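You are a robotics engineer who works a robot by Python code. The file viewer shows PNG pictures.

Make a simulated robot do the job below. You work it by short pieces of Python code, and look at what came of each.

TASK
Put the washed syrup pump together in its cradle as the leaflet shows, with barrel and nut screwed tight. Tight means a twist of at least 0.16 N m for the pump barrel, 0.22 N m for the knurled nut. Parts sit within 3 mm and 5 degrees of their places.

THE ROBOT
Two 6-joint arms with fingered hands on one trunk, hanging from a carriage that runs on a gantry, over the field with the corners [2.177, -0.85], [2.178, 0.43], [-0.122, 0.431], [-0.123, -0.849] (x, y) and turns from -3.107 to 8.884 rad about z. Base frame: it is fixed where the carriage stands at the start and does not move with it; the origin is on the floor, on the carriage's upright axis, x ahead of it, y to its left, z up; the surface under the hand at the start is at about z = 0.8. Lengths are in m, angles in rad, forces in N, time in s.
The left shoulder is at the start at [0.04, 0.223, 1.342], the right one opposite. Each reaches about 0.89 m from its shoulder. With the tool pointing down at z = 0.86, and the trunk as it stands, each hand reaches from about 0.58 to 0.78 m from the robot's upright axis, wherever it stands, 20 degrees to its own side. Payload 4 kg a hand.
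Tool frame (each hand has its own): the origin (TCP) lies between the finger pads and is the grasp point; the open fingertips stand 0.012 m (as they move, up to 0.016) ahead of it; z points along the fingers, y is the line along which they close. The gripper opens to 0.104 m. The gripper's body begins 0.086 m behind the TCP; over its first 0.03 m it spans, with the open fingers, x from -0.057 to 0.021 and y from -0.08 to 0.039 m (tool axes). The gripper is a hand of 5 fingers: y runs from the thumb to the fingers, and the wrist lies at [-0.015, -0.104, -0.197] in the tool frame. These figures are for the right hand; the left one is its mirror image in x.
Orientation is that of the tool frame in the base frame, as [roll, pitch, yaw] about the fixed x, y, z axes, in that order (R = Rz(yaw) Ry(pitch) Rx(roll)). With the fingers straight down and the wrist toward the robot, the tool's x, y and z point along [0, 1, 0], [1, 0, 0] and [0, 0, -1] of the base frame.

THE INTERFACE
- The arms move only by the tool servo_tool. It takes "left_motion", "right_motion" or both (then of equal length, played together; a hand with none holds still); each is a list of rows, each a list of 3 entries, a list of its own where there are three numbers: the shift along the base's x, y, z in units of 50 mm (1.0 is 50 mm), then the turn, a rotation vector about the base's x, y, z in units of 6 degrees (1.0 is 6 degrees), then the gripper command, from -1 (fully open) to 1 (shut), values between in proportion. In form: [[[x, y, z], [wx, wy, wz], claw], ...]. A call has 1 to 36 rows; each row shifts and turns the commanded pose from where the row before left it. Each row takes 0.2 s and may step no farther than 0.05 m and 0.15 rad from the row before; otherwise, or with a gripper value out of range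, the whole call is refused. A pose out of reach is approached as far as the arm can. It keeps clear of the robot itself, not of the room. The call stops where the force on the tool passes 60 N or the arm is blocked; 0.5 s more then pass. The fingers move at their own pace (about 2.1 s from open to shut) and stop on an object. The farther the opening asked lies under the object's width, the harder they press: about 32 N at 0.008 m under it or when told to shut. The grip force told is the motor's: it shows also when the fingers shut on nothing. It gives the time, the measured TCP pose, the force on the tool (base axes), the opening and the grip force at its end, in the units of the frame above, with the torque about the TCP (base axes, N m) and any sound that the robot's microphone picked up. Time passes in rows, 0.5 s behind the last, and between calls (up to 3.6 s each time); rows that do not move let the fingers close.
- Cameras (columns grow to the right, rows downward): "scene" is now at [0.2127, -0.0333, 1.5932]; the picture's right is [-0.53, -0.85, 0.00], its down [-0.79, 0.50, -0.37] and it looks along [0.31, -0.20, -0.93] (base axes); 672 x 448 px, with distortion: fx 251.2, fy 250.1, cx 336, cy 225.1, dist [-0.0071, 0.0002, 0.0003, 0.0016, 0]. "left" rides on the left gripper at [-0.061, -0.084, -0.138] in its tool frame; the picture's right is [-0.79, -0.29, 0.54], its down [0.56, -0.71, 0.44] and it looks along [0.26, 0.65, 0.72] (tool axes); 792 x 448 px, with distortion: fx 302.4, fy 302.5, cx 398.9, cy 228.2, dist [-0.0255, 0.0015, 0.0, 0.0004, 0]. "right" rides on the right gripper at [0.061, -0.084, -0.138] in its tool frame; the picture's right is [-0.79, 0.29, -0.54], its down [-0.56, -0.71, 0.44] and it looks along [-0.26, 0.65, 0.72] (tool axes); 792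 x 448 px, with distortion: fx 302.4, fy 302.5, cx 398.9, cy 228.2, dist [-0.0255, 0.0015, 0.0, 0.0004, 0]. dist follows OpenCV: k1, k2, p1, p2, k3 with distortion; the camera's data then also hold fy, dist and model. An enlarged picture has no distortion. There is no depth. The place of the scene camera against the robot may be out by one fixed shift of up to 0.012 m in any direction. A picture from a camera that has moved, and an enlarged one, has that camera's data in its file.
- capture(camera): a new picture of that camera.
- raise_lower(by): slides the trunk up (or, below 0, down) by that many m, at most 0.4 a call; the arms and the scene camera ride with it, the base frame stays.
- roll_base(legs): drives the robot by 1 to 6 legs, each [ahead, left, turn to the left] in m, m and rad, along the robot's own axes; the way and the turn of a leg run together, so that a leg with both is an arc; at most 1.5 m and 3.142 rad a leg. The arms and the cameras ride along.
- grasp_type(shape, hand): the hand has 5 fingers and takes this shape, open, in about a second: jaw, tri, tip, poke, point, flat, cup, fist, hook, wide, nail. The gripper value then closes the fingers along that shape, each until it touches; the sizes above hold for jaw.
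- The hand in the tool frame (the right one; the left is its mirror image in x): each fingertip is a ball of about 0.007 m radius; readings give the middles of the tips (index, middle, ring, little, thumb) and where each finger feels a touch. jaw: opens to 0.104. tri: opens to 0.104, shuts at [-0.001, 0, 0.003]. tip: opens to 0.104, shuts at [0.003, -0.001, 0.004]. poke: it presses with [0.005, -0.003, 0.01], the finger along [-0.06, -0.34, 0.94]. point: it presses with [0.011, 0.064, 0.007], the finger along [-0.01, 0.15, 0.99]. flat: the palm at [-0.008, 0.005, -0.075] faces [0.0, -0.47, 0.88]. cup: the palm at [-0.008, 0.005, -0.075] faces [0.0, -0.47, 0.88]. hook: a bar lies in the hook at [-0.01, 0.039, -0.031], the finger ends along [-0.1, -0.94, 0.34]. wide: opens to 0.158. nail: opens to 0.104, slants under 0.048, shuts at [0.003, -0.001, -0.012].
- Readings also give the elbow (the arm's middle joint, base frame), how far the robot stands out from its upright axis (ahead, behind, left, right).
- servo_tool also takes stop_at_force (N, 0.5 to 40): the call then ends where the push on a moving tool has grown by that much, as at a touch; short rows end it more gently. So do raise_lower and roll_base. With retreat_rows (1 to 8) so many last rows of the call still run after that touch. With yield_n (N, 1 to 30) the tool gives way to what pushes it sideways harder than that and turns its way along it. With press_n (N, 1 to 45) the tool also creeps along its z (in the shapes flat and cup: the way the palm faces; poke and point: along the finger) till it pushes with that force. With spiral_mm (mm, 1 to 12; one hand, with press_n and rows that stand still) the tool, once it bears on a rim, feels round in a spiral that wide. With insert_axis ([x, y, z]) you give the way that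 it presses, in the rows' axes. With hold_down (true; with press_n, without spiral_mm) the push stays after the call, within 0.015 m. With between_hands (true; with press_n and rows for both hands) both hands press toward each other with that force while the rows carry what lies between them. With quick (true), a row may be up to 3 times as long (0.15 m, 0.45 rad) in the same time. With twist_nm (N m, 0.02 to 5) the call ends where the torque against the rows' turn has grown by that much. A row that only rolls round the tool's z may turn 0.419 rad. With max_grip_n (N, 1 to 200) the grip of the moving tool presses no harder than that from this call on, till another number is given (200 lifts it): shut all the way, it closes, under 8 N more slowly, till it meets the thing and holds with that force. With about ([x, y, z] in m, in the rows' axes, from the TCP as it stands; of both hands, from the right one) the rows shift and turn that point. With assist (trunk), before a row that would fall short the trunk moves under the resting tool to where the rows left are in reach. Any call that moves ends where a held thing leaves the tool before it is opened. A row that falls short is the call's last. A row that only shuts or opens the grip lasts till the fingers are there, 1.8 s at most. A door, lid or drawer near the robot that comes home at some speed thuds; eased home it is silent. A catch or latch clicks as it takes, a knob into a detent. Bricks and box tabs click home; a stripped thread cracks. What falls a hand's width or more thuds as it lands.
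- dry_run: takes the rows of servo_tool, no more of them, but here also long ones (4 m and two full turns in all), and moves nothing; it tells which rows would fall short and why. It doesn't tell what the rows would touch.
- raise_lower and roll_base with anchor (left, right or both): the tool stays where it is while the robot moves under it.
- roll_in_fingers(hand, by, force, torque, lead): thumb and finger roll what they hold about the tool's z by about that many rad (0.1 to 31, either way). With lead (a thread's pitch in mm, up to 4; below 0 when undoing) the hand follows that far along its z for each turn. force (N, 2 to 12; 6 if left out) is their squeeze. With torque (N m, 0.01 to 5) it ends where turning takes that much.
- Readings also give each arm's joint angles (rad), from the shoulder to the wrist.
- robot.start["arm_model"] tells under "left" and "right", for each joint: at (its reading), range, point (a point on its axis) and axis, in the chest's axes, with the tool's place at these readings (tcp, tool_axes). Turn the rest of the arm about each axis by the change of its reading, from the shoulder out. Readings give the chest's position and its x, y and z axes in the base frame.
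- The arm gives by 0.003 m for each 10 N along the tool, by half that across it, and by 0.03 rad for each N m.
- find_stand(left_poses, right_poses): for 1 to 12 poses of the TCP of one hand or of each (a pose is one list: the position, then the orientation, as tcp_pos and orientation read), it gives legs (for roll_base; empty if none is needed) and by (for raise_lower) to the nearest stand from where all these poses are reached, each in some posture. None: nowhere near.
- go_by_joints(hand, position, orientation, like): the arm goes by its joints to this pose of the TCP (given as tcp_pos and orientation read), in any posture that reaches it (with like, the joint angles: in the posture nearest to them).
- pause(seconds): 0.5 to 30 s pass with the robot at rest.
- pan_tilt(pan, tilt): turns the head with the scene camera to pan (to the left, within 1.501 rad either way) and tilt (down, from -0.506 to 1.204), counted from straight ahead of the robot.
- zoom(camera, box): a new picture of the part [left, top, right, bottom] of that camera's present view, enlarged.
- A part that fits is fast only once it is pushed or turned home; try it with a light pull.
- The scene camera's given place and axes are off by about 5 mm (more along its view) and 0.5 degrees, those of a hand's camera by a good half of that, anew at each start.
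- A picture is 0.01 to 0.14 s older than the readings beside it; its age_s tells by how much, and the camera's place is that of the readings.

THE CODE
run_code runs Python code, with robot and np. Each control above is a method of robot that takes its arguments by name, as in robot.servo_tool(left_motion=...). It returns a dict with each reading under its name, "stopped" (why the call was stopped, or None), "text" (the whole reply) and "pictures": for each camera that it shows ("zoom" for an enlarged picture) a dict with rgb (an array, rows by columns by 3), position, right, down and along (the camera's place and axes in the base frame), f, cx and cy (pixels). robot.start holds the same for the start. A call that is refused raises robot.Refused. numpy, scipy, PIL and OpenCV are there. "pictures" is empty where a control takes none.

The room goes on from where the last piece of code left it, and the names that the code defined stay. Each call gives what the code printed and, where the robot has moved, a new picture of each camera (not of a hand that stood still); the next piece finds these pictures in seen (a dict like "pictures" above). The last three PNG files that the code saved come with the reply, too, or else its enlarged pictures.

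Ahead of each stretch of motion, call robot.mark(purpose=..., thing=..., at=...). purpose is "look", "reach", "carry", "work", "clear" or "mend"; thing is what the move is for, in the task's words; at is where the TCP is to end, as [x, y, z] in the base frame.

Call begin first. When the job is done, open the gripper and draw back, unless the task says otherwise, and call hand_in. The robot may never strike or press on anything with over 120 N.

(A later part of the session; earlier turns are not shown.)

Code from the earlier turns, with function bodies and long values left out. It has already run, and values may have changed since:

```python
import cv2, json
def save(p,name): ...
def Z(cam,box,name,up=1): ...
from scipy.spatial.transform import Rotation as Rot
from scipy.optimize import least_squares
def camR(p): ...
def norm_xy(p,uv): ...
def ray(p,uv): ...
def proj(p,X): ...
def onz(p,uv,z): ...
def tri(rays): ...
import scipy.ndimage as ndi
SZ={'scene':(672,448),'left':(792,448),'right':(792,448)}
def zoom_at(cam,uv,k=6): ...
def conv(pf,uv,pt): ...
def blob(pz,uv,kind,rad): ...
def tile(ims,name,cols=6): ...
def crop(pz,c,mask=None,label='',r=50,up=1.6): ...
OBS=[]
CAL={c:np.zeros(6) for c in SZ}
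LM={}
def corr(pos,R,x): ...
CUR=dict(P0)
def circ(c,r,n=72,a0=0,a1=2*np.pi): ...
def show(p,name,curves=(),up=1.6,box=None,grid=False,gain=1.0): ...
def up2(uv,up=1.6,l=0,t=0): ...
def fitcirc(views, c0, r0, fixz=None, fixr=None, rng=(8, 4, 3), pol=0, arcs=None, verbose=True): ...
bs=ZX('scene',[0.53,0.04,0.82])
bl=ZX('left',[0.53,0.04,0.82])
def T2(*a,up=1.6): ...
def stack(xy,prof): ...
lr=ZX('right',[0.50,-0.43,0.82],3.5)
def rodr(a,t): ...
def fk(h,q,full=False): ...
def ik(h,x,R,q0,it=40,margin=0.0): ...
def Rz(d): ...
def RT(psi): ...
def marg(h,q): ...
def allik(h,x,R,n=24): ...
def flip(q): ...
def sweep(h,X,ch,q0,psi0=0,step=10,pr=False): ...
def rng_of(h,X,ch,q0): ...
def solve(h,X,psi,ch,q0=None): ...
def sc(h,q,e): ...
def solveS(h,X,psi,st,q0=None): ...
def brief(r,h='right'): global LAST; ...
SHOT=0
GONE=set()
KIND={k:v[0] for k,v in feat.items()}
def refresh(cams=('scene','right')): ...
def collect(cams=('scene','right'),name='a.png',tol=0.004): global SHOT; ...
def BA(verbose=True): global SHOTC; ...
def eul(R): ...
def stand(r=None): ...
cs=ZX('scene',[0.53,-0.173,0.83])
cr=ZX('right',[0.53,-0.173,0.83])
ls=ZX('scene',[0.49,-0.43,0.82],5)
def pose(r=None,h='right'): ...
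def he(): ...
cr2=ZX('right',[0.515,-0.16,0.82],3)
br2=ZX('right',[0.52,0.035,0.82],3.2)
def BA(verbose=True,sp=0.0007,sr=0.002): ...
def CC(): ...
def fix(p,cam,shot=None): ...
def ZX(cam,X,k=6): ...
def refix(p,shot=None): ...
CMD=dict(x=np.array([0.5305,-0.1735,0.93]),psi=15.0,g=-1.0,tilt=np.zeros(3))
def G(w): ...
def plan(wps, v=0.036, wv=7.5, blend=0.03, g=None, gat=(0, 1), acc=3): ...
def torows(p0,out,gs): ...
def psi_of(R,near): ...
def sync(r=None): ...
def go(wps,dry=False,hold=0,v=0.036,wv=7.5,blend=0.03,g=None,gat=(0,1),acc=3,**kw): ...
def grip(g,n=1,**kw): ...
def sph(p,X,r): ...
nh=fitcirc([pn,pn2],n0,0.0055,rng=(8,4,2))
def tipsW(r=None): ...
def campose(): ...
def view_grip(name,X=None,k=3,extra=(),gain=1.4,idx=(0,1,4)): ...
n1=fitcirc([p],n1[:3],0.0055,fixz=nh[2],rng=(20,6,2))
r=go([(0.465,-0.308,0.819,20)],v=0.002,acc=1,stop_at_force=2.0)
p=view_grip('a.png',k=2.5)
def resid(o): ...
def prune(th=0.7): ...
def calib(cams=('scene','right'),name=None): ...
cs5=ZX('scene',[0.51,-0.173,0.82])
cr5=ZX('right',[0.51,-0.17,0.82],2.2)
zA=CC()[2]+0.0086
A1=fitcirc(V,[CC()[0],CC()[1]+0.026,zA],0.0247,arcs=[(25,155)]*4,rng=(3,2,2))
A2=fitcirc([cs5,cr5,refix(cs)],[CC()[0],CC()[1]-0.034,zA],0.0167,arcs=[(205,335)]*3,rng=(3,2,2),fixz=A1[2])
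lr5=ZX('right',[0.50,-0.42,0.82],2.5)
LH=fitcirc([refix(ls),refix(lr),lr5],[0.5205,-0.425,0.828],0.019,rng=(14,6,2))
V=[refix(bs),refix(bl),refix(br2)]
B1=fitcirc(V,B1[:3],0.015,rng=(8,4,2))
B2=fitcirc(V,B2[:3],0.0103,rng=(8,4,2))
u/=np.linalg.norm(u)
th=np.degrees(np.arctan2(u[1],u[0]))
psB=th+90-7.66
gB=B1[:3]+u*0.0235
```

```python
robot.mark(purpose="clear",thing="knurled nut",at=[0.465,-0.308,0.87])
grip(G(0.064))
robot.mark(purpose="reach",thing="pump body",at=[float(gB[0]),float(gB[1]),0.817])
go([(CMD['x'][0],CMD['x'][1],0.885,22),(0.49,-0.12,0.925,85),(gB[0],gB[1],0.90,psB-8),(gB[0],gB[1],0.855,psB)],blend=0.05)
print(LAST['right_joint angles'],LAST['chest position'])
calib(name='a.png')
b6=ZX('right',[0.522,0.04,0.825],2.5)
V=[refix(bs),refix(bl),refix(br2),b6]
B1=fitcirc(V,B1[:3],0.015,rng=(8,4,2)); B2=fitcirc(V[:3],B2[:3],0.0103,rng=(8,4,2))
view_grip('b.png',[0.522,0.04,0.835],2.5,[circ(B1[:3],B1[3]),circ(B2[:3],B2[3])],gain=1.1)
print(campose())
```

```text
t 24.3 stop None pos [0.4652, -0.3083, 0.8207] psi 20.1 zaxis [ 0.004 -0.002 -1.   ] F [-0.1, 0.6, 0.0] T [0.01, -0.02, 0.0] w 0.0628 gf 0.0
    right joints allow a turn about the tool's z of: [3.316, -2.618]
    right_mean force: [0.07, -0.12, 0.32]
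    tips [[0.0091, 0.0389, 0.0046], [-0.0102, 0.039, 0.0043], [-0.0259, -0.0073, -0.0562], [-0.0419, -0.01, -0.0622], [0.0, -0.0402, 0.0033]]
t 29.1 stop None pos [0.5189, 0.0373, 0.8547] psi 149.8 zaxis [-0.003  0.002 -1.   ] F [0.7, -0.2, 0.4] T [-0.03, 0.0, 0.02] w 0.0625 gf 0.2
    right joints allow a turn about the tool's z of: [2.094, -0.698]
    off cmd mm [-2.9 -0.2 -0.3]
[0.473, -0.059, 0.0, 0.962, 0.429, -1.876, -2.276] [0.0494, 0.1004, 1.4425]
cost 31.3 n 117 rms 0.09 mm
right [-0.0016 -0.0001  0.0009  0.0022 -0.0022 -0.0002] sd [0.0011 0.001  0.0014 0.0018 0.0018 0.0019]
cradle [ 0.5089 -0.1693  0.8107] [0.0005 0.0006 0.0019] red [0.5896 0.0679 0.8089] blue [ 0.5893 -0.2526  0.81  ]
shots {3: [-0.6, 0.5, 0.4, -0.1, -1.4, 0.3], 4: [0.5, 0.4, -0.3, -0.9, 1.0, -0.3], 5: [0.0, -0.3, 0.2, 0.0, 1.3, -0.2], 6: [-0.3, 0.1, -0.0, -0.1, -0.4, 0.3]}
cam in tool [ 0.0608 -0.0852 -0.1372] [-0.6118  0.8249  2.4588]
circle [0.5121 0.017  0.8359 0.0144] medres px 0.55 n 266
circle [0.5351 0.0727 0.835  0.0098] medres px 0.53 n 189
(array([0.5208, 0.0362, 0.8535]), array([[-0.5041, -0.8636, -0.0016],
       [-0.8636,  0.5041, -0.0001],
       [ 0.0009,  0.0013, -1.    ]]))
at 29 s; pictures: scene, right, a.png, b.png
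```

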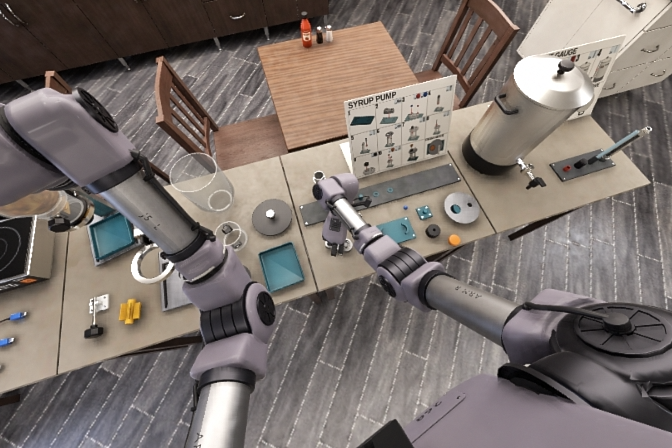

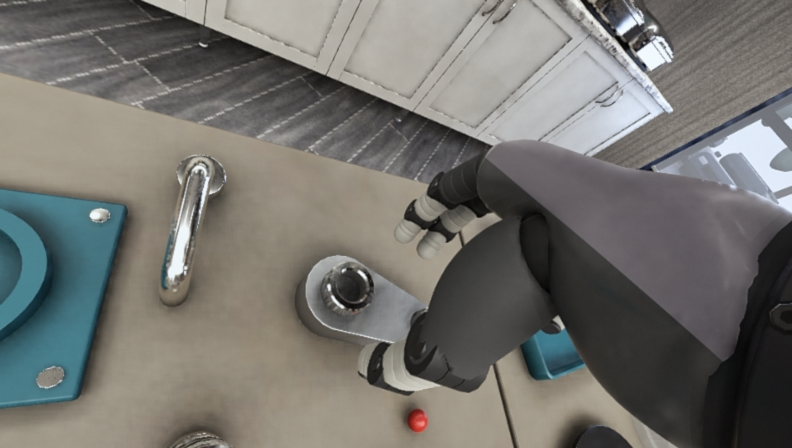

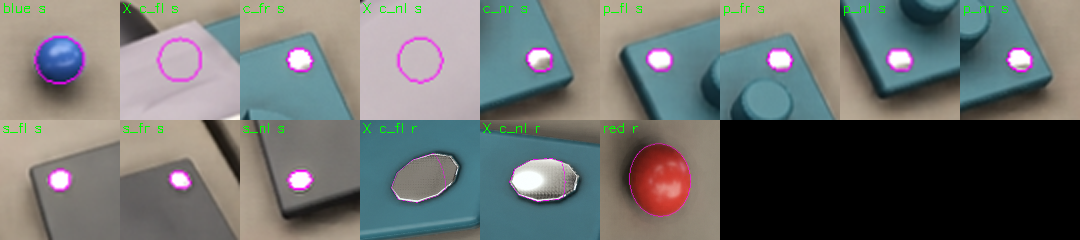

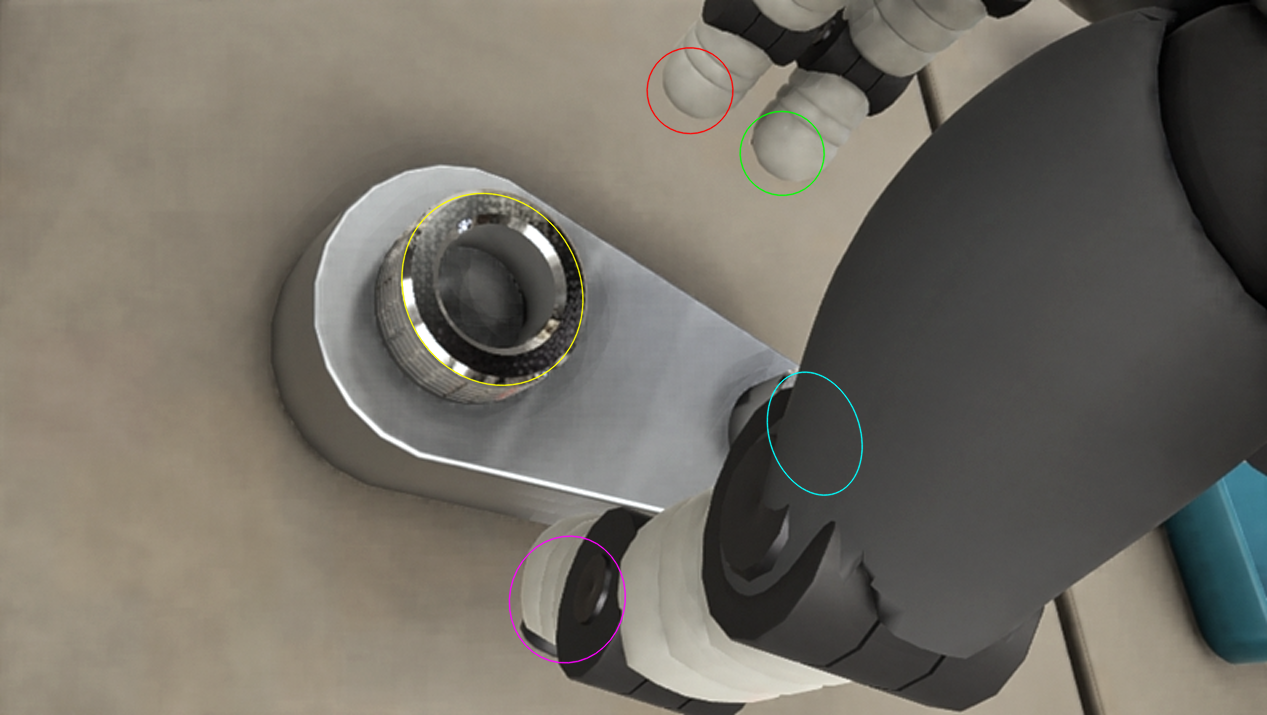

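```python
def collect(cams=('scene','right'),name='a.png',tol=0.005,new=True):
    global SHOT
    if new: SHOT+=1
    else: OBS[:]=[o for o in OBS if o['shot']!=SHOT]
    ims=[]; refresh(cams)
    for c in cams:
        pf=fix(CUR[c],c); W,H=SZ[c]
        for k,X in LM.items():
            if k in GONE or k.startswith('ring'): continue
            Y=(X-pf['position'])@camR(pf)
            if Y[2]<0.05: continue
            uv=proj(pf,X)
            if not(8<uv[0]<W-8 and 8<uv[1]<H-8) or np.linalg.norm(Y[:2]/Y[2])>1.6: continue
            pz=ZX(c,X); raw=pz['raw']; u=proj(pz,X); kind=KIND[k]
            rr={'red':0.00635,'blue':0.0079}.get(k,0.004)
            ce=proj(pz,circ(X,rr)); rpx=np.abs(ce-u).max(); pxm=pz['f']/Y[2]
            ex=cv2.contourArea(ce.astype(np.float32)) if 'screw' in kind else np.pi*(rr*pxm)**2*np.linalg.norm(Y)/Y[2]
            cc=u
            for it in range(3):
                c2,m=blob(pz,cc,kind,rpx*1.25+0.001*pxm)
                if c2 is None: break
                cc=c2
            if c2 is None: continue
            if 'screw' in kind and c!='scene':
                hm=np.zeros(m.shape,np.uint8); cv2.fillConvexPoly(hm,cv2.convexHull(np.argwhere(m)[:,::-1].astype(np.int32)),1)
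                m=hm>0; cc=np.array(ndi.center_of_mass(m))[::-1]
            ok=np.linalg.norm(cc-u)<(tol if c!='scene' else 0.002)*pxm and 0.85<m.sum()/ex<1.5
            if ok:
                cn=max(cv2.findContours(m.astype(np.uint8),cv2.RETR_EXTERNAL,cv2.CHAIN_APPROX_NONE)[0],key=len)
                el=cv2.fitEllipse(cn); em=np.zeros(m.shape,np.uint8); cv2.ellipse(em,el,1,-1)
                iou=((em>0)&m).sum()/((em>0)|m).sum(); ok=iou>(0.92 if rpx>15 else 0.8)
            if c!='scene': ims.append(crop(pz,cc,m,('' if ok else 'X ')+k+' '+c[0],r=int(max(30,rpx*1.6)),up=60/int(max(30,rpx*1.6))))
            if ok: OBS.append(dict(name=k,cam=c,shot=SHOT,pos=np.array(raw['position']),R=camR(raw),n=norm_xy(raw,cc),area=m.sum()/pz['f']**2))
    if name and ims: tile(ims,name,9)
collect(new=False); BA(False); prune(); s=BA()
b6=refix(b6); V=[refix(bs),refix(bl),refix(br2),b6]
B1=fitcirc(V,B1[:3],0.015,rng=(8,4,2)); B2=fitcirc(V[:3],B2[:3],0.0103,rng=(8,4,2))
def body_outline(c,th,z,r1=0.024,r2=0.016):
    u=np.array([np.cos(np.radians(th)),np.sin(np.radians(th)),0]); a=np.arcsin((r1-r2)/0.06); t=np.radians(th); c=np.array([c[0],c[1],z])
    A=circ(c,r1,40,t+np.pi/2-a,t+1.5*np.pi+a); B=circ(c+0.06*u,r2,30,t-np.pi/2+a,t+np.pi/2-a)
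    return np.vstack([A,B,A[:1]])
u=(B2-B1)[:3]; th=np.degrees(np.arctan2(u[1],u[0])); print(th)
zT=CC()[2]-0.0087
view_grip('b.png',[0.522,0.04,0.835],2.5,[circ(B1[:3],B1[3]),body_outline(B1,th,zT+0.022),body_outline(B1,th,zT)],gain=1.1)
print(campose(),CMD)
s6=ZX('right',[0.48,-0.068,0.82],2.5); show(s6,'c.png')
```

```text
cost 32.1 n 118 rms 0.09 mm
right [-0.002  -0.0003  0.0008  0.0018 -0.0021 -0.0008] sd [0.0011 0.0009 0.0014 0.0018 0.0018 0.0018]
cradle [ 0.5088 -0.169   0.8107] [0.0005 0.0005 0.0019] red [0.5895 0.0682 0.8087] blue [ 0.5892 -0.2523  0.81  ]
shots {3: [-0.6, 0.5, 0.5, -0.2, -1.5, 0.4], 4: [0.4, 0.5, -0.3, -1.2, 1.1, -0.0], 5: [0.1, -0.3, 0.2, -0.0, 1.1, 0.2], 6: [-0.2, -0.0, -0.2, 0.2, -0.4, -1.5]}
circle [0.5115 0.0175 0.835  0.015 ] medres px 0.48 n 292
circle [0.5346 0.073  0.8353 0.0102] medres px 0.33 n 228
67.38867922094695
(array([0.5207, 0.0363, 0.8537]), array([[-0.5029, -0.8644, -0.0009],
       [-0.8644,  0.5029,  0.0007],
       [-0.0001,  0.0011, -1.    ]])) {'x': array([0.5218, 0.0375, 0.855 ]), 'psi': np.float64(149.74522879078043), 'g': -0.23076923076923084, 'tilt': array([0., 0., 0.])}
at 29 s; pictures: a.png, b.png, c.png
```

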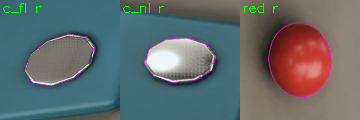

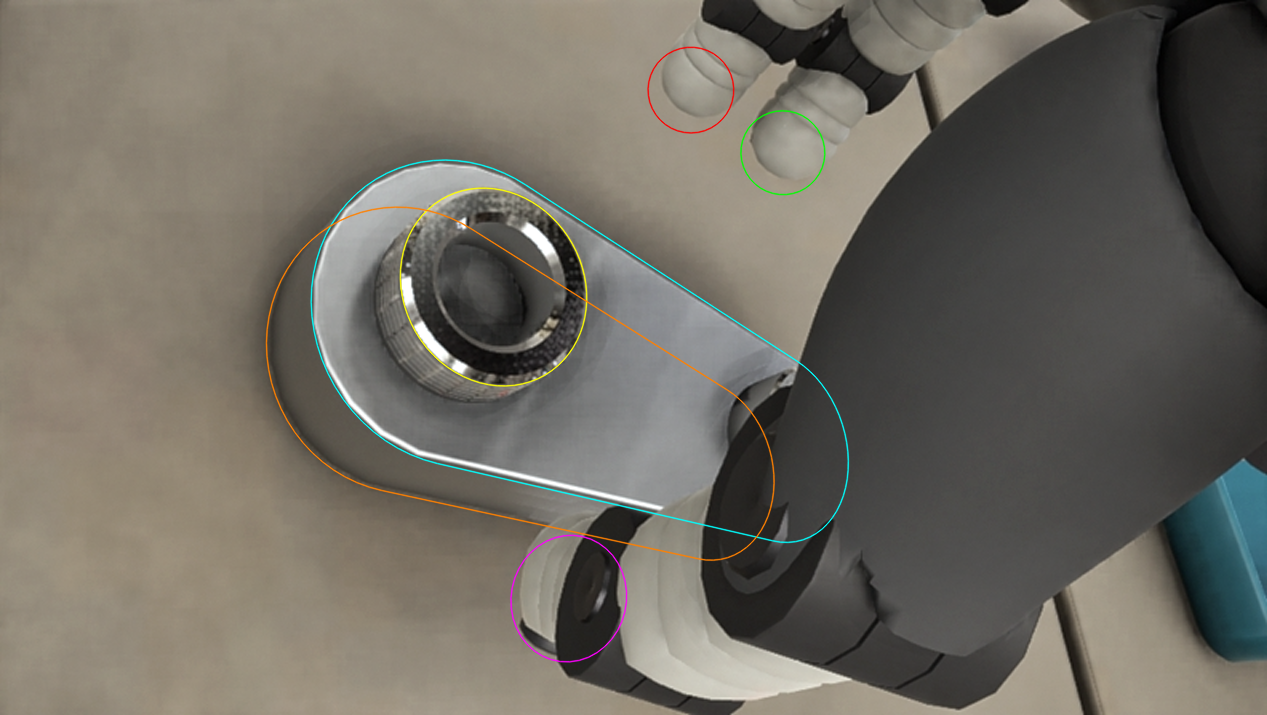

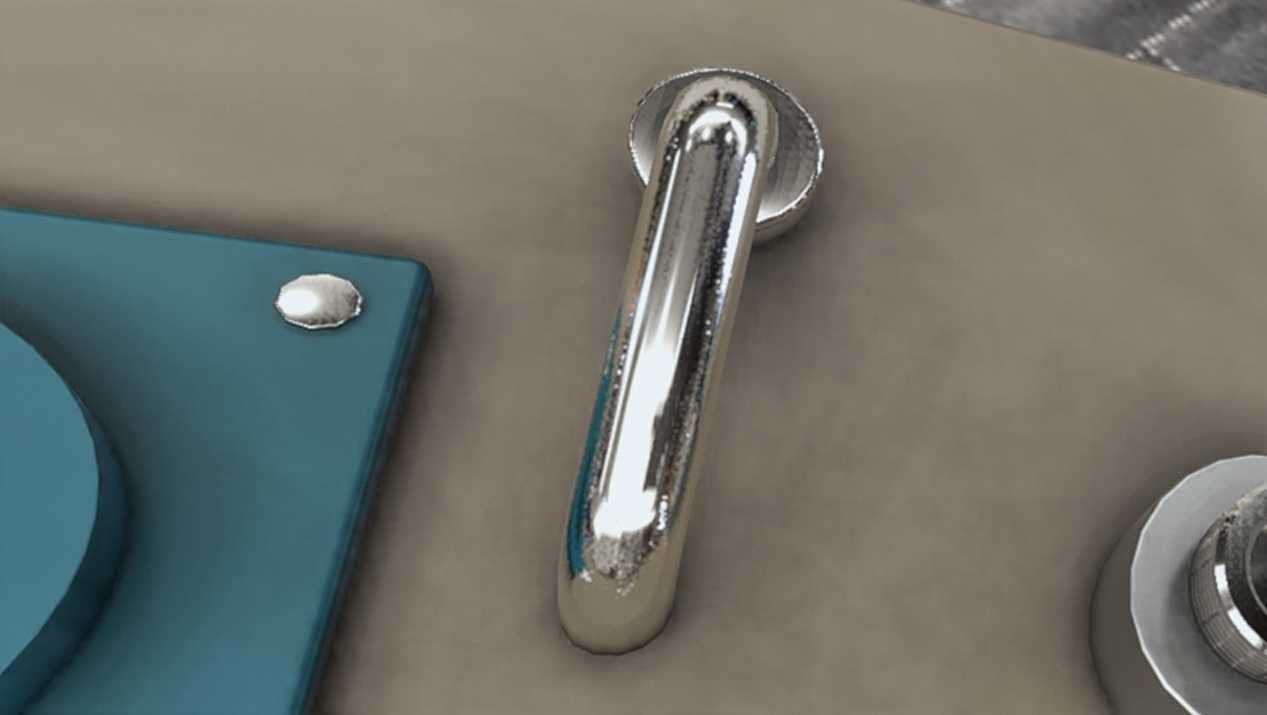

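```python
def off():
    return campose()[0]-CMD['x']
u=np.array([np.cos(np.radians(th)),np.sin(np.radians(th)),0]); gB=B1[:3]+u*0.0235; gB[2]=0.8165
t=gB-off()*0.8
go([(t[0],t[1],t[2],psB)],v=0.014,acc=2)
r=grip(G(0.035),max_grip_n=20)
calib()
p=view_grip('b.png',[0.515,0.03,0.825],2.3,[circ(B1[:3],B1[3]),body_outline(B1,th,zT+0.022),body_outline(B1,th,zT)],gain=1.1)
print(campose())
```

```text
t 30.4 stop None pos [0.5201, 0.0398, 0.819] psi 149.7 zaxis [-0.006  0.    -1.   ] F [0.5, -0.4, 0.3] T [0.0, 0.04, 0.01] w 0.0625 gf 0.0
    right joints allow a turn about the tool's z of: [2.094, -0.349]
    off cmd mm [-1.2 -0.4  1.5]
t 31.9 stop None pos [0.5201, 0.0403, 0.8188] psi 149.7 zaxis [-0.006  0.    -1.   ] F [-1.0, -0.9, 1.0] T [0.0, 0.0, 0.06] w 0.0369 gf 12.5
    right joints allow a turn about the tool's z of: [2.094, -0.349]
    right_mean force: [0.3, -0.44, 0.26]
    right_touch: [[0.0082, 0.0216, 0.0042], [-0.0102, 0.0222, 0.0024], -, -, [0.0011, -0.0195, 0.0022]]
    tips [[0.0085, 0.0265, 0.0034], [-0.011, 0.0265, 0.0032], [-0.026, -0.0074, -0.0631], [-0.0419, -0.01, -0.068], [0.0, -0.0247, 0.0019]]
cost 33.9 n 130 rms 0.09 mm
right [-0.0019 -0.0002  0.0006  0.0017 -0.0019 -0.001 ] sd [0.0011 0.0009 0.0014 0.0017 0.0018 0.0018]
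cradle [ 0.5086 -0.1692  0.8108] [0.0004 0.0004 0.0019] red [0.5894 0.068  0.8087] blue [ 0.589  -0.2526  0.8101]
shots {4: [0.4, 0.5, -0.3, -1.3, 1.2, 0.0], 5: [0.1, -0.3, 0.2, -0.0, 1.0, 0.4], 6: [-0.4, -0.3, -0.2, 0.5, -0.7, -0.9], 7: [0.2, 0.3, 0.0, 0.1, 0.1, -1.4]}
cam in tool [ 0.0614 -0.085  -0.1379] [-0.6137  0.8232  2.4582]
(array([0.5218, 0.0396, 0.8186]), array([[-0.5039, -0.8638, -0.0031],
       [-0.8638,  0.5039,  0.0008],
       [ 0.0009,  0.003 , -1.    ]]))
at 32 s; pictures: scene, right, b.png
```

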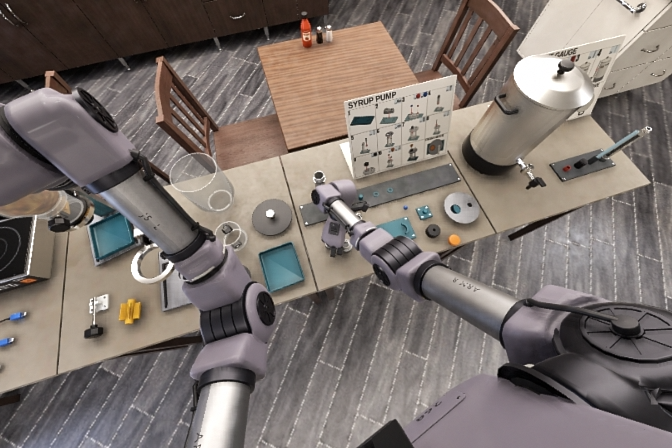

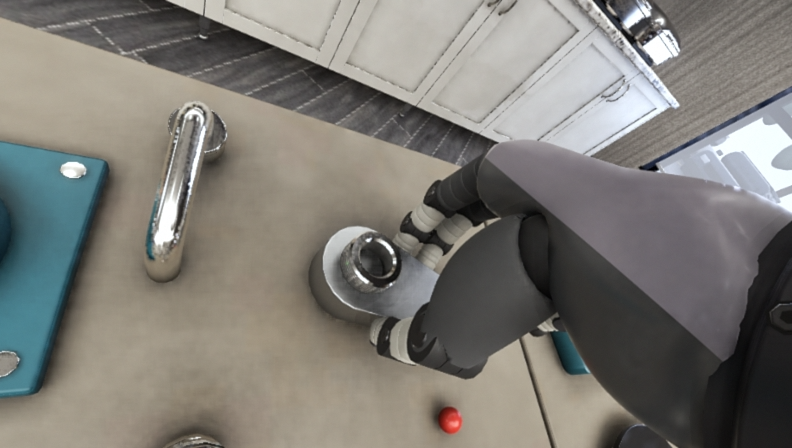

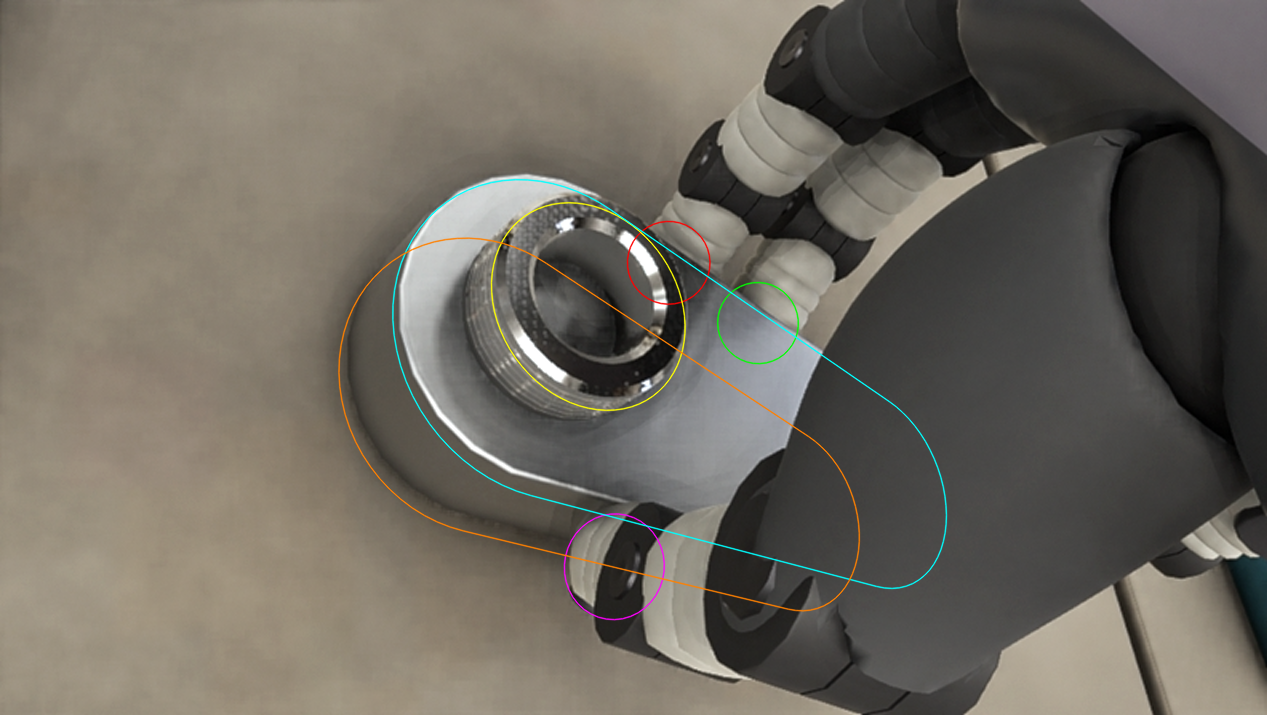

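```python
thC=-89.87
A1=CC()+[0,0.026,0.0092]; A2=CC()+[0.0001,-0.034,0.0092]
x,R=campose(); bt=R.T@(B1[:3]-x)+[0,0.0015,0]; print(bt)
psC=psB+(thC-th); tC=A1-RT(psC)@bt; tC[2]=0.844; print(tC,psC)
robot.mark(purpose="carry",thing="pump body",at=[float(tC[0]),float(tC[1]),0.8265])
go([(CMD['x'][0],CMD['x'][1],0.885,psB-3),(0.49,-0.05,0.915,75),(tC[0],tC[1],0.895,psC+3),(tC[0],tC[1],0.844,psC)],blend=0.035,v=0.03,wv=7)
calib(name='a.png')
x,R=campose(); print(x,off())
bw=x+R@bt
p=view_grip('b.png',[0.509,-0.155,0.84],2.0,[circ(bw,0.015),body_outline(bw,thC,bw[2]-0.011),body_outline(bw,thC,bw[2]-0.033)],gain=1.1)
ps_=ZX('scene',[0.509,-0.165,0.84],6); show(ps_,'c.png',[circ(bw,0.015),body_outline(bw,thC,bw[2]-0.011)])
```

```text
[ 0.0243 -0.0006 -0.0164]
[ 0.5061 -0.1674  0.844 ] -7.513450430166529
t 35.1 stop stopped in row 14 (right hand): the held thing left the tool; the commanded pose is now the measured one pos [0.4955, -0.037, 0.9119] psi 84.2 zaxis [-0.005 -0.002 -1.   ] F [-0.7, -1.1, -0.1] T [0.03, -0.01, 0.0] w 0.0348 gf 0.0
    right joints allow a turn about the tool's z of: [1.396, -0.698] | stopped in row 14 (right hand): the held thing left the tool; the commanded pose is now the measured one
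cost 37.7 n 131 rms 0.09 mm
right [-0.0016 -0.0002  0.0007  0.0024 -0.0022 -0.0019] sd [0.0011 0.0009 0.0014 0.0017 0.0018 0.0018]
cradle [ 0.5086 -0.1694  0.8108] [0.0004 0.0004 0.0019] red [0.5892 0.0679 0.8087] blue [ 0.5892 -0.2527  0.8101]
shots {5: [0.1, -0.1, 0.2, -0.2, 0.9, 0.4], 6: [-0.8, -0.4, -0.3, 0.4, -1.1, -0.6], 7: [-0.1, 0.2, -0.1, 0.2, -0.4, -1.1], 8: [1.5, -0.4, 0.4, 1.2, 2.2, -1.2]}
cam in tool [ 0.0611 -0.0855 -0.1385] [-0.6136  0.8265  2.456 ]
[ 0.4969 -0.0377  0.9134] [ 0.0014 -0.0007  0.0015]
at 35 s; pictures: scene, right, a.png, b.png, c.png
```

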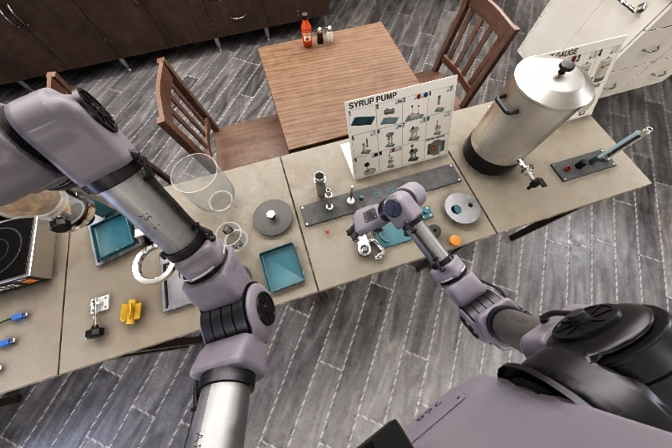

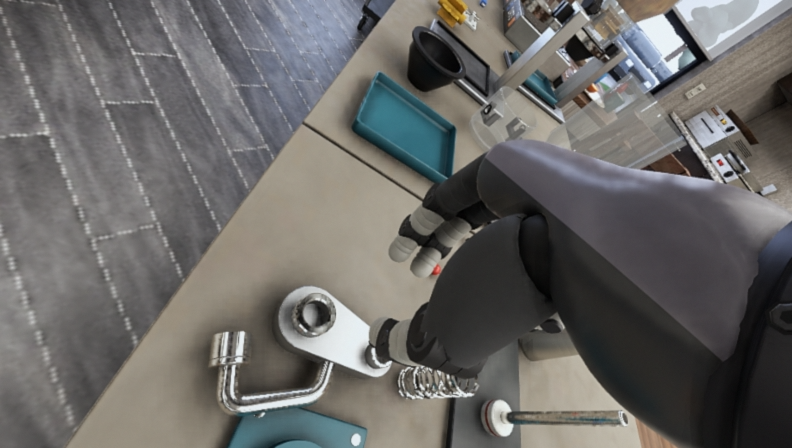

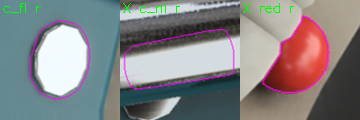

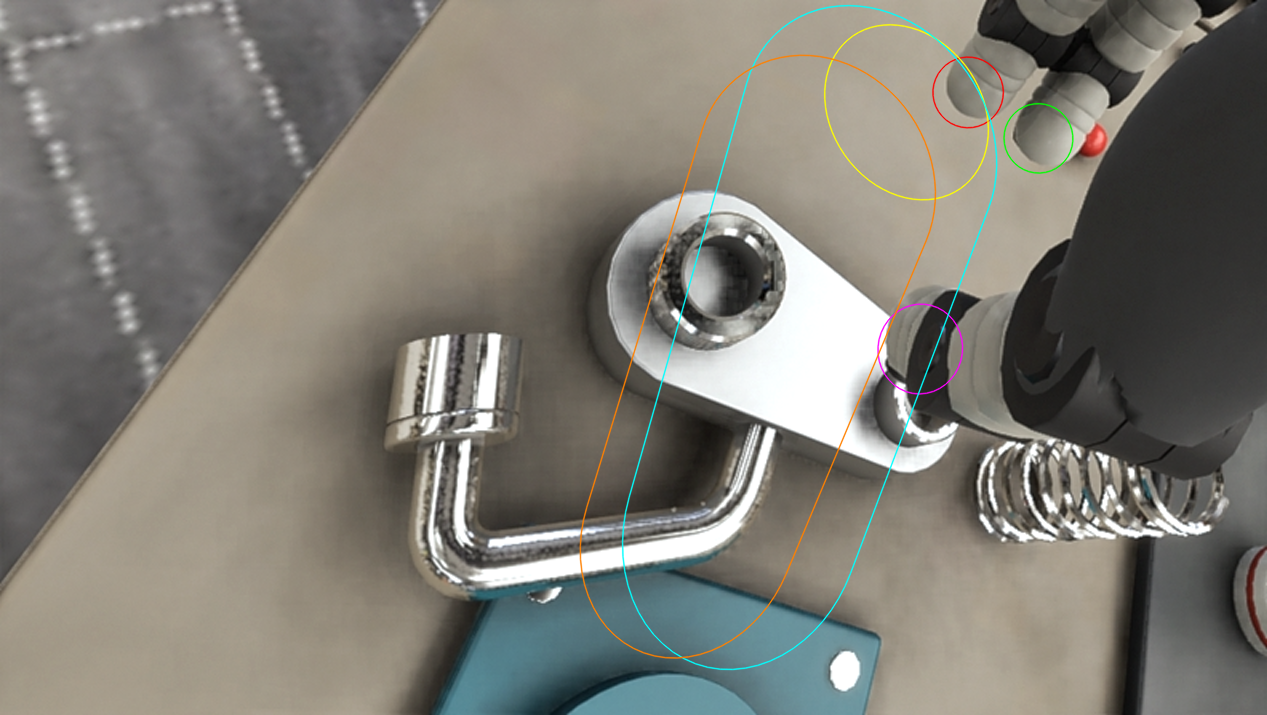

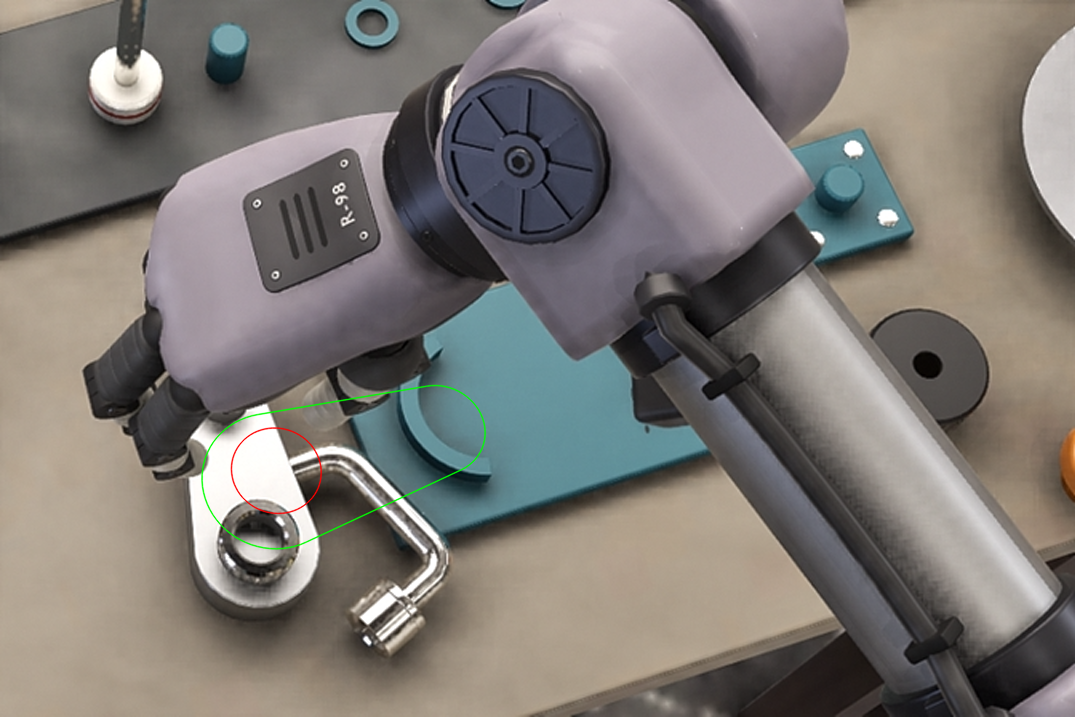

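```python
print(LAST['text'][-900:])
pb=p; pbs=ps_
b1=T2((pb,(722,275)),(pbs,(258,535)))
B1n=fitcirc([pb,pbs],b1,0.015,rng=(5,3,2))
def fitbody(views,c0,th0,free_tilt=False,rng=(8,4,2),masks=None,x0=None):
    # rigid fit of the body's top outline and large boss; x = boss-top centre, yaw, tilts
    a=np.arcsin(0.008/0.06)
    O=body_outline([0,0,0],0,-0.0115,0.0236,0.0156)
    sg=np.concatenate([[0],np.cumsum(np.linalg.norm(np.diff(O,axis=0),axis=1))]); si=np.linspace(0,sg[-1],160)[:-1]
    O=np.stack([np.interp(si,sg,O[:,j]) for j in range(3)],1); C=circ([0,0,0],0.015,61)[:-1]
    M=np.vstack([O,C]); Tn=np.vstack([np.roll(O,-1,0)-np.roll(O,1,0),np.roll(C,-1,0)-np.roll(C,1,0)]); Tn/=np.linalg.norm(Tn,axis=1)[:,None]
    x=np.array([*c0,np.radians(th0),0,0]) if x0 is None else np.array(x0)
    def W(y,P): return P@(Rot.from_rotvec([y[4],y[5],0]).as_matrix()@Rz(np.degrees(y[3]))).T+y[:3]
    Gs=[ndi.gaussian_filter(np.asarray(p['rgb']).astype(float),(1,1,0)) for p in views]
    for w in rng:
        data=[]
        for i,(p,g) in enumerate(zip(views,Gs)):
            u=proj(p,W(x,M)); t=proj(p,W(x,M+1e-4*Tn))-u; t/=np.linalg.norm(t,axis=1)[:,None]; n=np.stack([t[:,1],-t[:,0]],1)
            s=np.arange(-w,w+.01,.25); Q=u[:,None]+s[None,:,None]*n[:,None]
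            V=np.stack([ndi.map_coordinates(g[...,k],[Q[...,1],Q[...,0]],order=1,mode='nearest') for k in range(3)],-1)
            Mg=np.linalg.norm(np.gradient(V,axis=1),axis=2); j=Mg.argmax(1); ok=(j>0)&(j<len(s)-1)&(Mg.max(1)>1.0)
            if masks and masks[i] is not None: ok&=masks[i](u,M)
            data.append((p,M[ok],Q[np.arange(len(M)),j][ok],n[ok]))
        def f(y): return np.concatenate([((proj(p,W(y,m))-q)*n).sum(1) for p,m,q,n in data]+[y[4:]*(10 if free_tilt else 1e5)])
        so=least_squares(f,x,loss='cauchy',f_scale=1.0,x_scale=[1e-3]*3+[0.02]*3); x=so.x
    print('body',x[:3],'dir %.2f'%np.degrees(x[3]),'tilt deg',np.degrees(x[4:]).round(2),'med',np.median(abs(so.fun)).round(2),len(so.fun))
    return x,[W(x,O),W(x,C),W(x,circ([0.06,0,0],0.0103)),W(x,body_outline([0,0,0],0,-0.033))]
b2=onz(pb,up2((925,400)),b1[2]); th0=np.degrees(np.arctan2(*(b2-b1)[:2][::-1])); print(th0)
xb,cv=fitbody([pb,pbs],B1n[:3],th0,True)
show(pb,'a.png',cv,gain=1.1); show(pbs,'b.png',cv,up=3,box=(60,200,340,430))
```

```text
right_orientation: [-3.139, -0.005, 3.041]
right_force: [-0.7, -1.1, -0.1]
right_torque: [0.03, -0.01, 0.0]
right_width: 0.0348
right_finger_force: 0.0
right_shape: tri
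right_fingertips: [[0.0083, 0.0243, 0.0039], [-0.0095, 0.0245, 0.0036], [-0.0255, -0.0072, -0.056], [-0.0421, -0.0103, -0.0609], [-0.0003, -0.0258, 0.0033]]
right_joint angles: [-0.044, 0.262, 0.0, 1.824, 0.846, -1.489, -1.107]
right_elbow: [0.1804, -0.1873, 1.1107]
right joints allow a turn about the tool's z of: [1.396, -0.698]
trunk travel left (down, up): [-0.777, 0.023]
robot x, y, heading: [0.0496, 0.1023, 0.261]
stands out: [0.682, 0.094, 0.295, 0.399]
chest position: [0.0493, 0.1003, 1.4426]
chest axes: [[0.9661, 0.2583, -0.0003], [-0.2583, 0.9661, -0.0001], [0.0002, 0.0002, 1.0]]
head pan, tilt: [-0.564, 1.19]
stopped in row 14 (right hand): the held thing left the tool; the commanded pose is now the measured one
tri [ 0.4758 -0.0404  0.838 ] [0.07, 0.07]
circle [ 0.4757 -0.0407  0.8401  0.0147] medres px 0.38 n 141
-7.670024110700227
body [ 0.4761 -0.0399  0.8385] dir -6.55 tilt deg [-1.92  0.79] med 0.56 348
at 35 s; pictures: a.png, b.png
```

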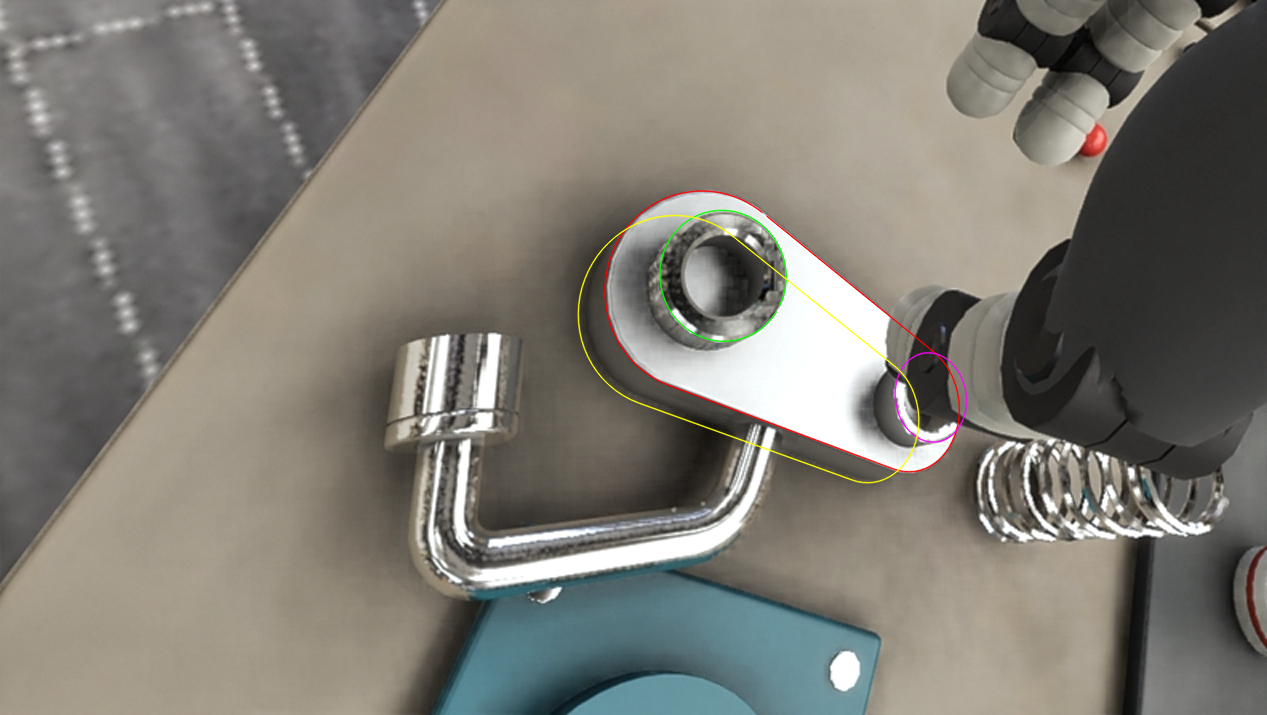

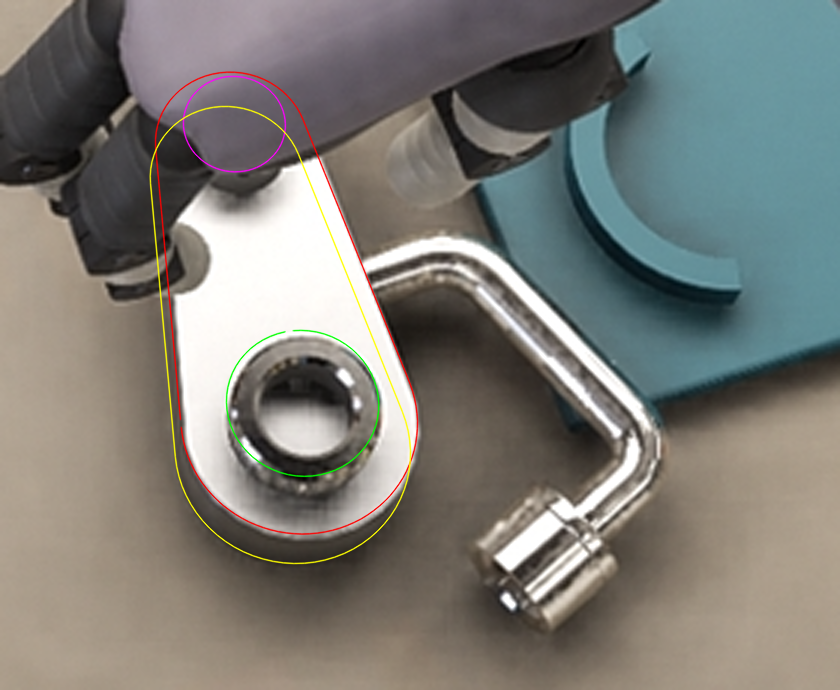

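```python
calib.__defaults__
collect(new=False,name=None); BA(False); prune(); BA()
h1=ZX('right',[0.495,-0.052,0.82],4); show(h1,'a.png',gain=1.7)
h2=ZX('right',[0.505,-0.068,0.815],6); show(h2,'b.png',gain=2.2)
h3=ZX('scene',[0.48,-0.065,0.815],6); u=proj(h3,[0.48,-0.065,0.815]).astype(int); show(h3,'c.png',up=4.5,box=(u[0]-110,u[1]-95,u[0]+110,u[1]+85),gain=1.0)
```

```text
cost 37.5 n 131 rms 0.09 mm
right [-0.0016 -0.0002  0.0007  0.0024 -0.0022 -0.0019] sd [0.0011 0.0009 0.0014 0.0017 0.0018 0.0018]
cradle [ 0.5087 -0.1694  0.8108] [0.0004 0.0004 0.0019] red [0.5892 0.0679 0.8087] blue [ 0.5892 -0.2527  0.8101]
shots {5: [0.1, -0.1, 0.2, -0.2, 0.9, 0.4], 6: [-0.8, -0.4, -0.3, 0.4, -1.1, -0.6], 7: [-0.1, 0.2, -0.1, 0.2, -0.4, -1.2], 8: [1.4, -0.4, 0.4, 1.3, 2.1, -1.2]}
at 35 s; pictures: a.png, b.png, c.png
```

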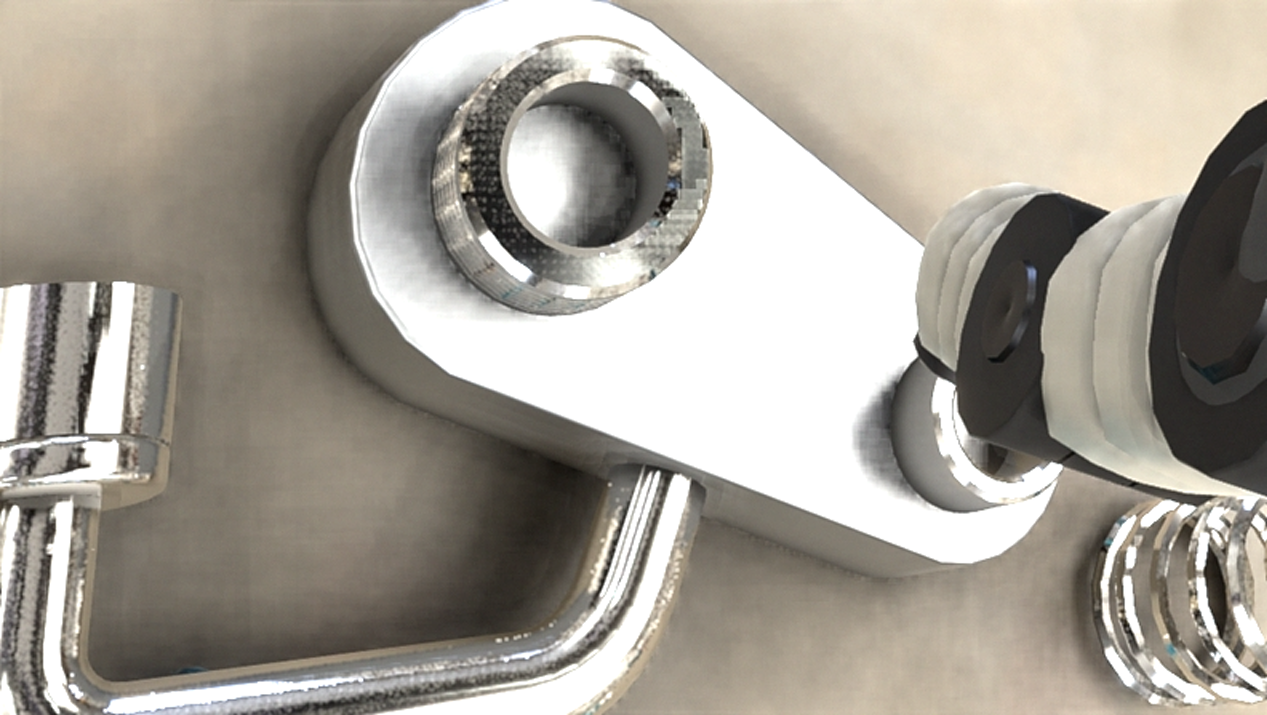

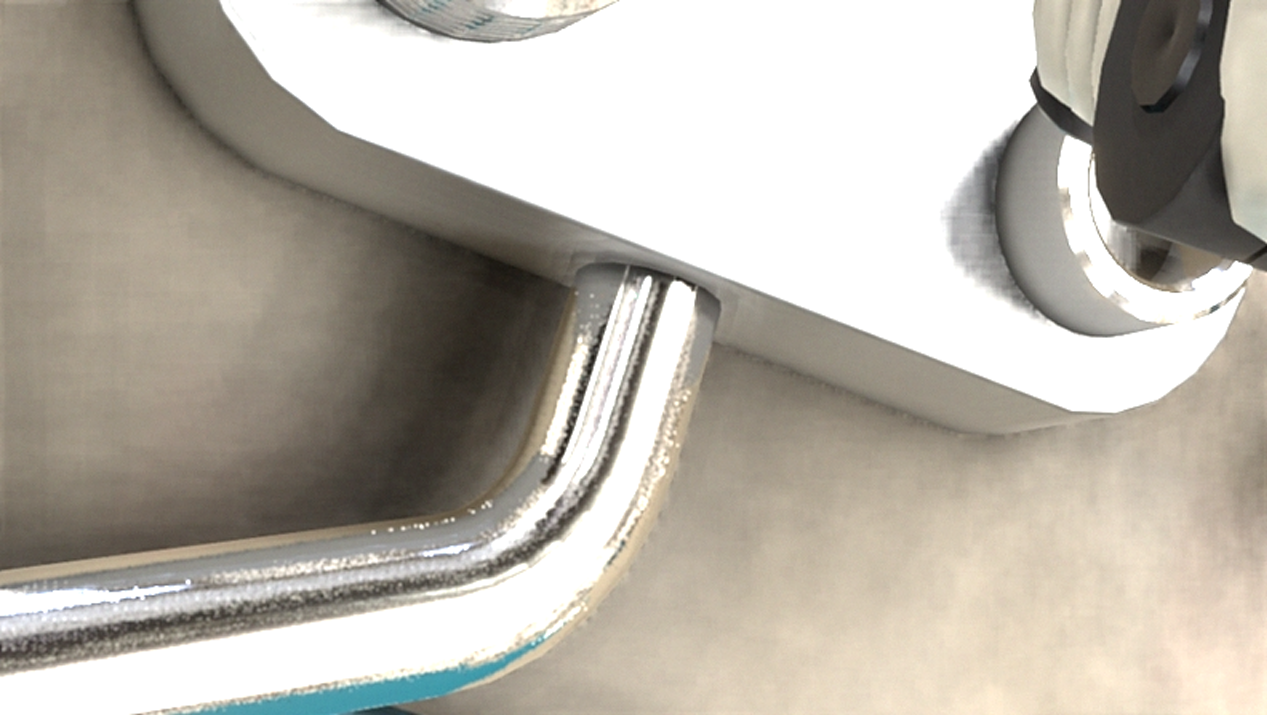

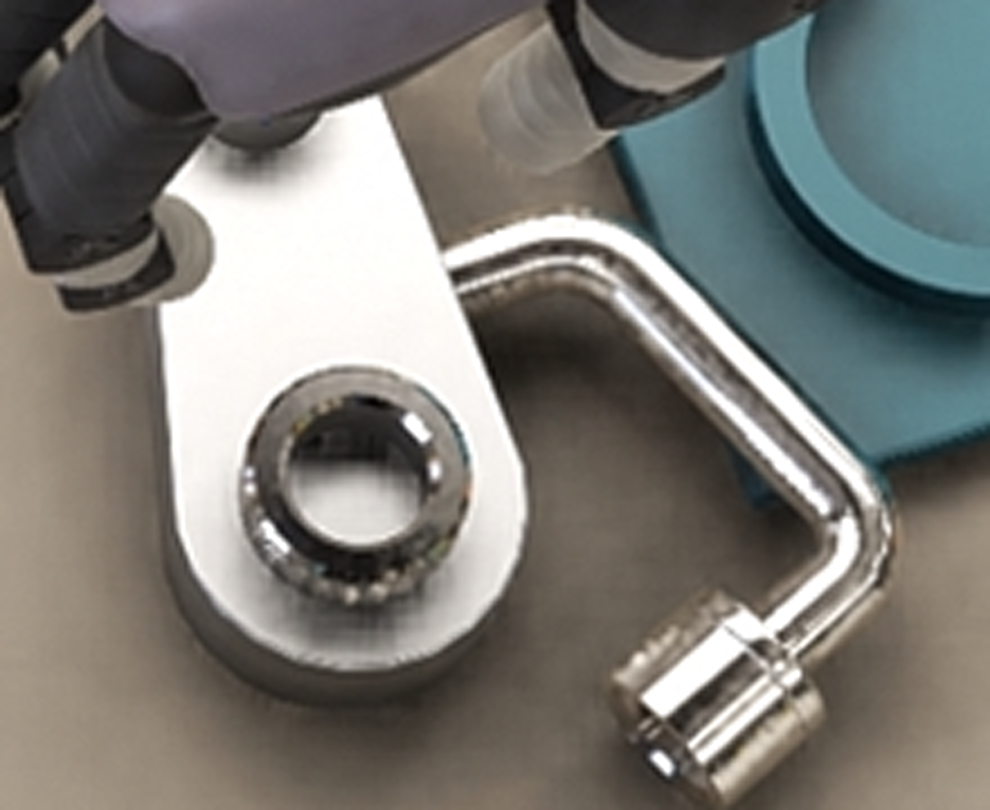

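```python
pb=refix(pb); pbs=refix(pbs); h1=refix(h1)
def fb_fixed(views,c0,th0,z):
    best=None
    x,cv=fitbody(views,[c0[0],c0[1],z],th0); return x,cv
xb,cv=fitbody([pb,pbs],[0.476,-0.04,0.835],-7)
xb1,cv1=fitbody([pb],[0.476,-0.04,0.835],-7)
for z in(0.835,): print('right',onz(pb,up2((722,275)),z),'scene',onz(pbs,up2((258,535)),z))
s3=lambda uv: up2(uv,3,60,200)
for nm,a,b in(('sock mouth',(468,337),(512,598)),('sock top',(451,435),(577,535)),('bend1',(455,560),(640,452)),('bend2',(718,527),(455,257))):
    X,r_=tri([ray(pb,up2(a)),ray(pbs,s3(b))]); print(nm,X,r_,onz(pb,up2(a),0.8155),onz(pbs,s3(b),0.8155))
print('tip',onz(pb,up2((763,436)),0.81))
show(pb,'a.png',cv,gain=1.1); show(pbs,'b.png',cv,up=3,box=(60,200,340,430))
```

```text
body [ 0.4755 -0.0404  0.8383] dir -6.56 tilt deg [-0.  0.] med 0.63 340
body [ 0.4768 -0.0391  0.8354] dir -7.17 tilt deg [-0. -0.] med 0.23 198
right [ 0.4763 -0.0394  0.835 ] scene [ 0.4766 -0.0409  0.835 ]
sock mouth [ 0.4321 -0.0687  0.8208] [2.26, 2.26] [ 0.4344 -0.0668  0.8155] [ 0.431  -0.0706  0.8155]
sock top [ 0.4395 -0.0861  0.82  ] [1.36, 1.36] [ 0.4411 -0.085   0.8155] [ 0.4391 -0.0876  0.8155]
bend1 [ 0.452  -0.1052  0.8174] [0.98, 0.98] [ 0.4531 -0.1048  0.8155] [ 0.4514 -0.106   0.8155]
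bend2 [ 0.5018 -0.0849  0.8155] [0.26, 0.26] [ 0.5021 -0.0849  0.8155] [ 0.5015 -0.0849  0.8155]
tip [ 0.507  -0.0628  0.81  ]
at 35 s; pictures: a.png, b.png
```

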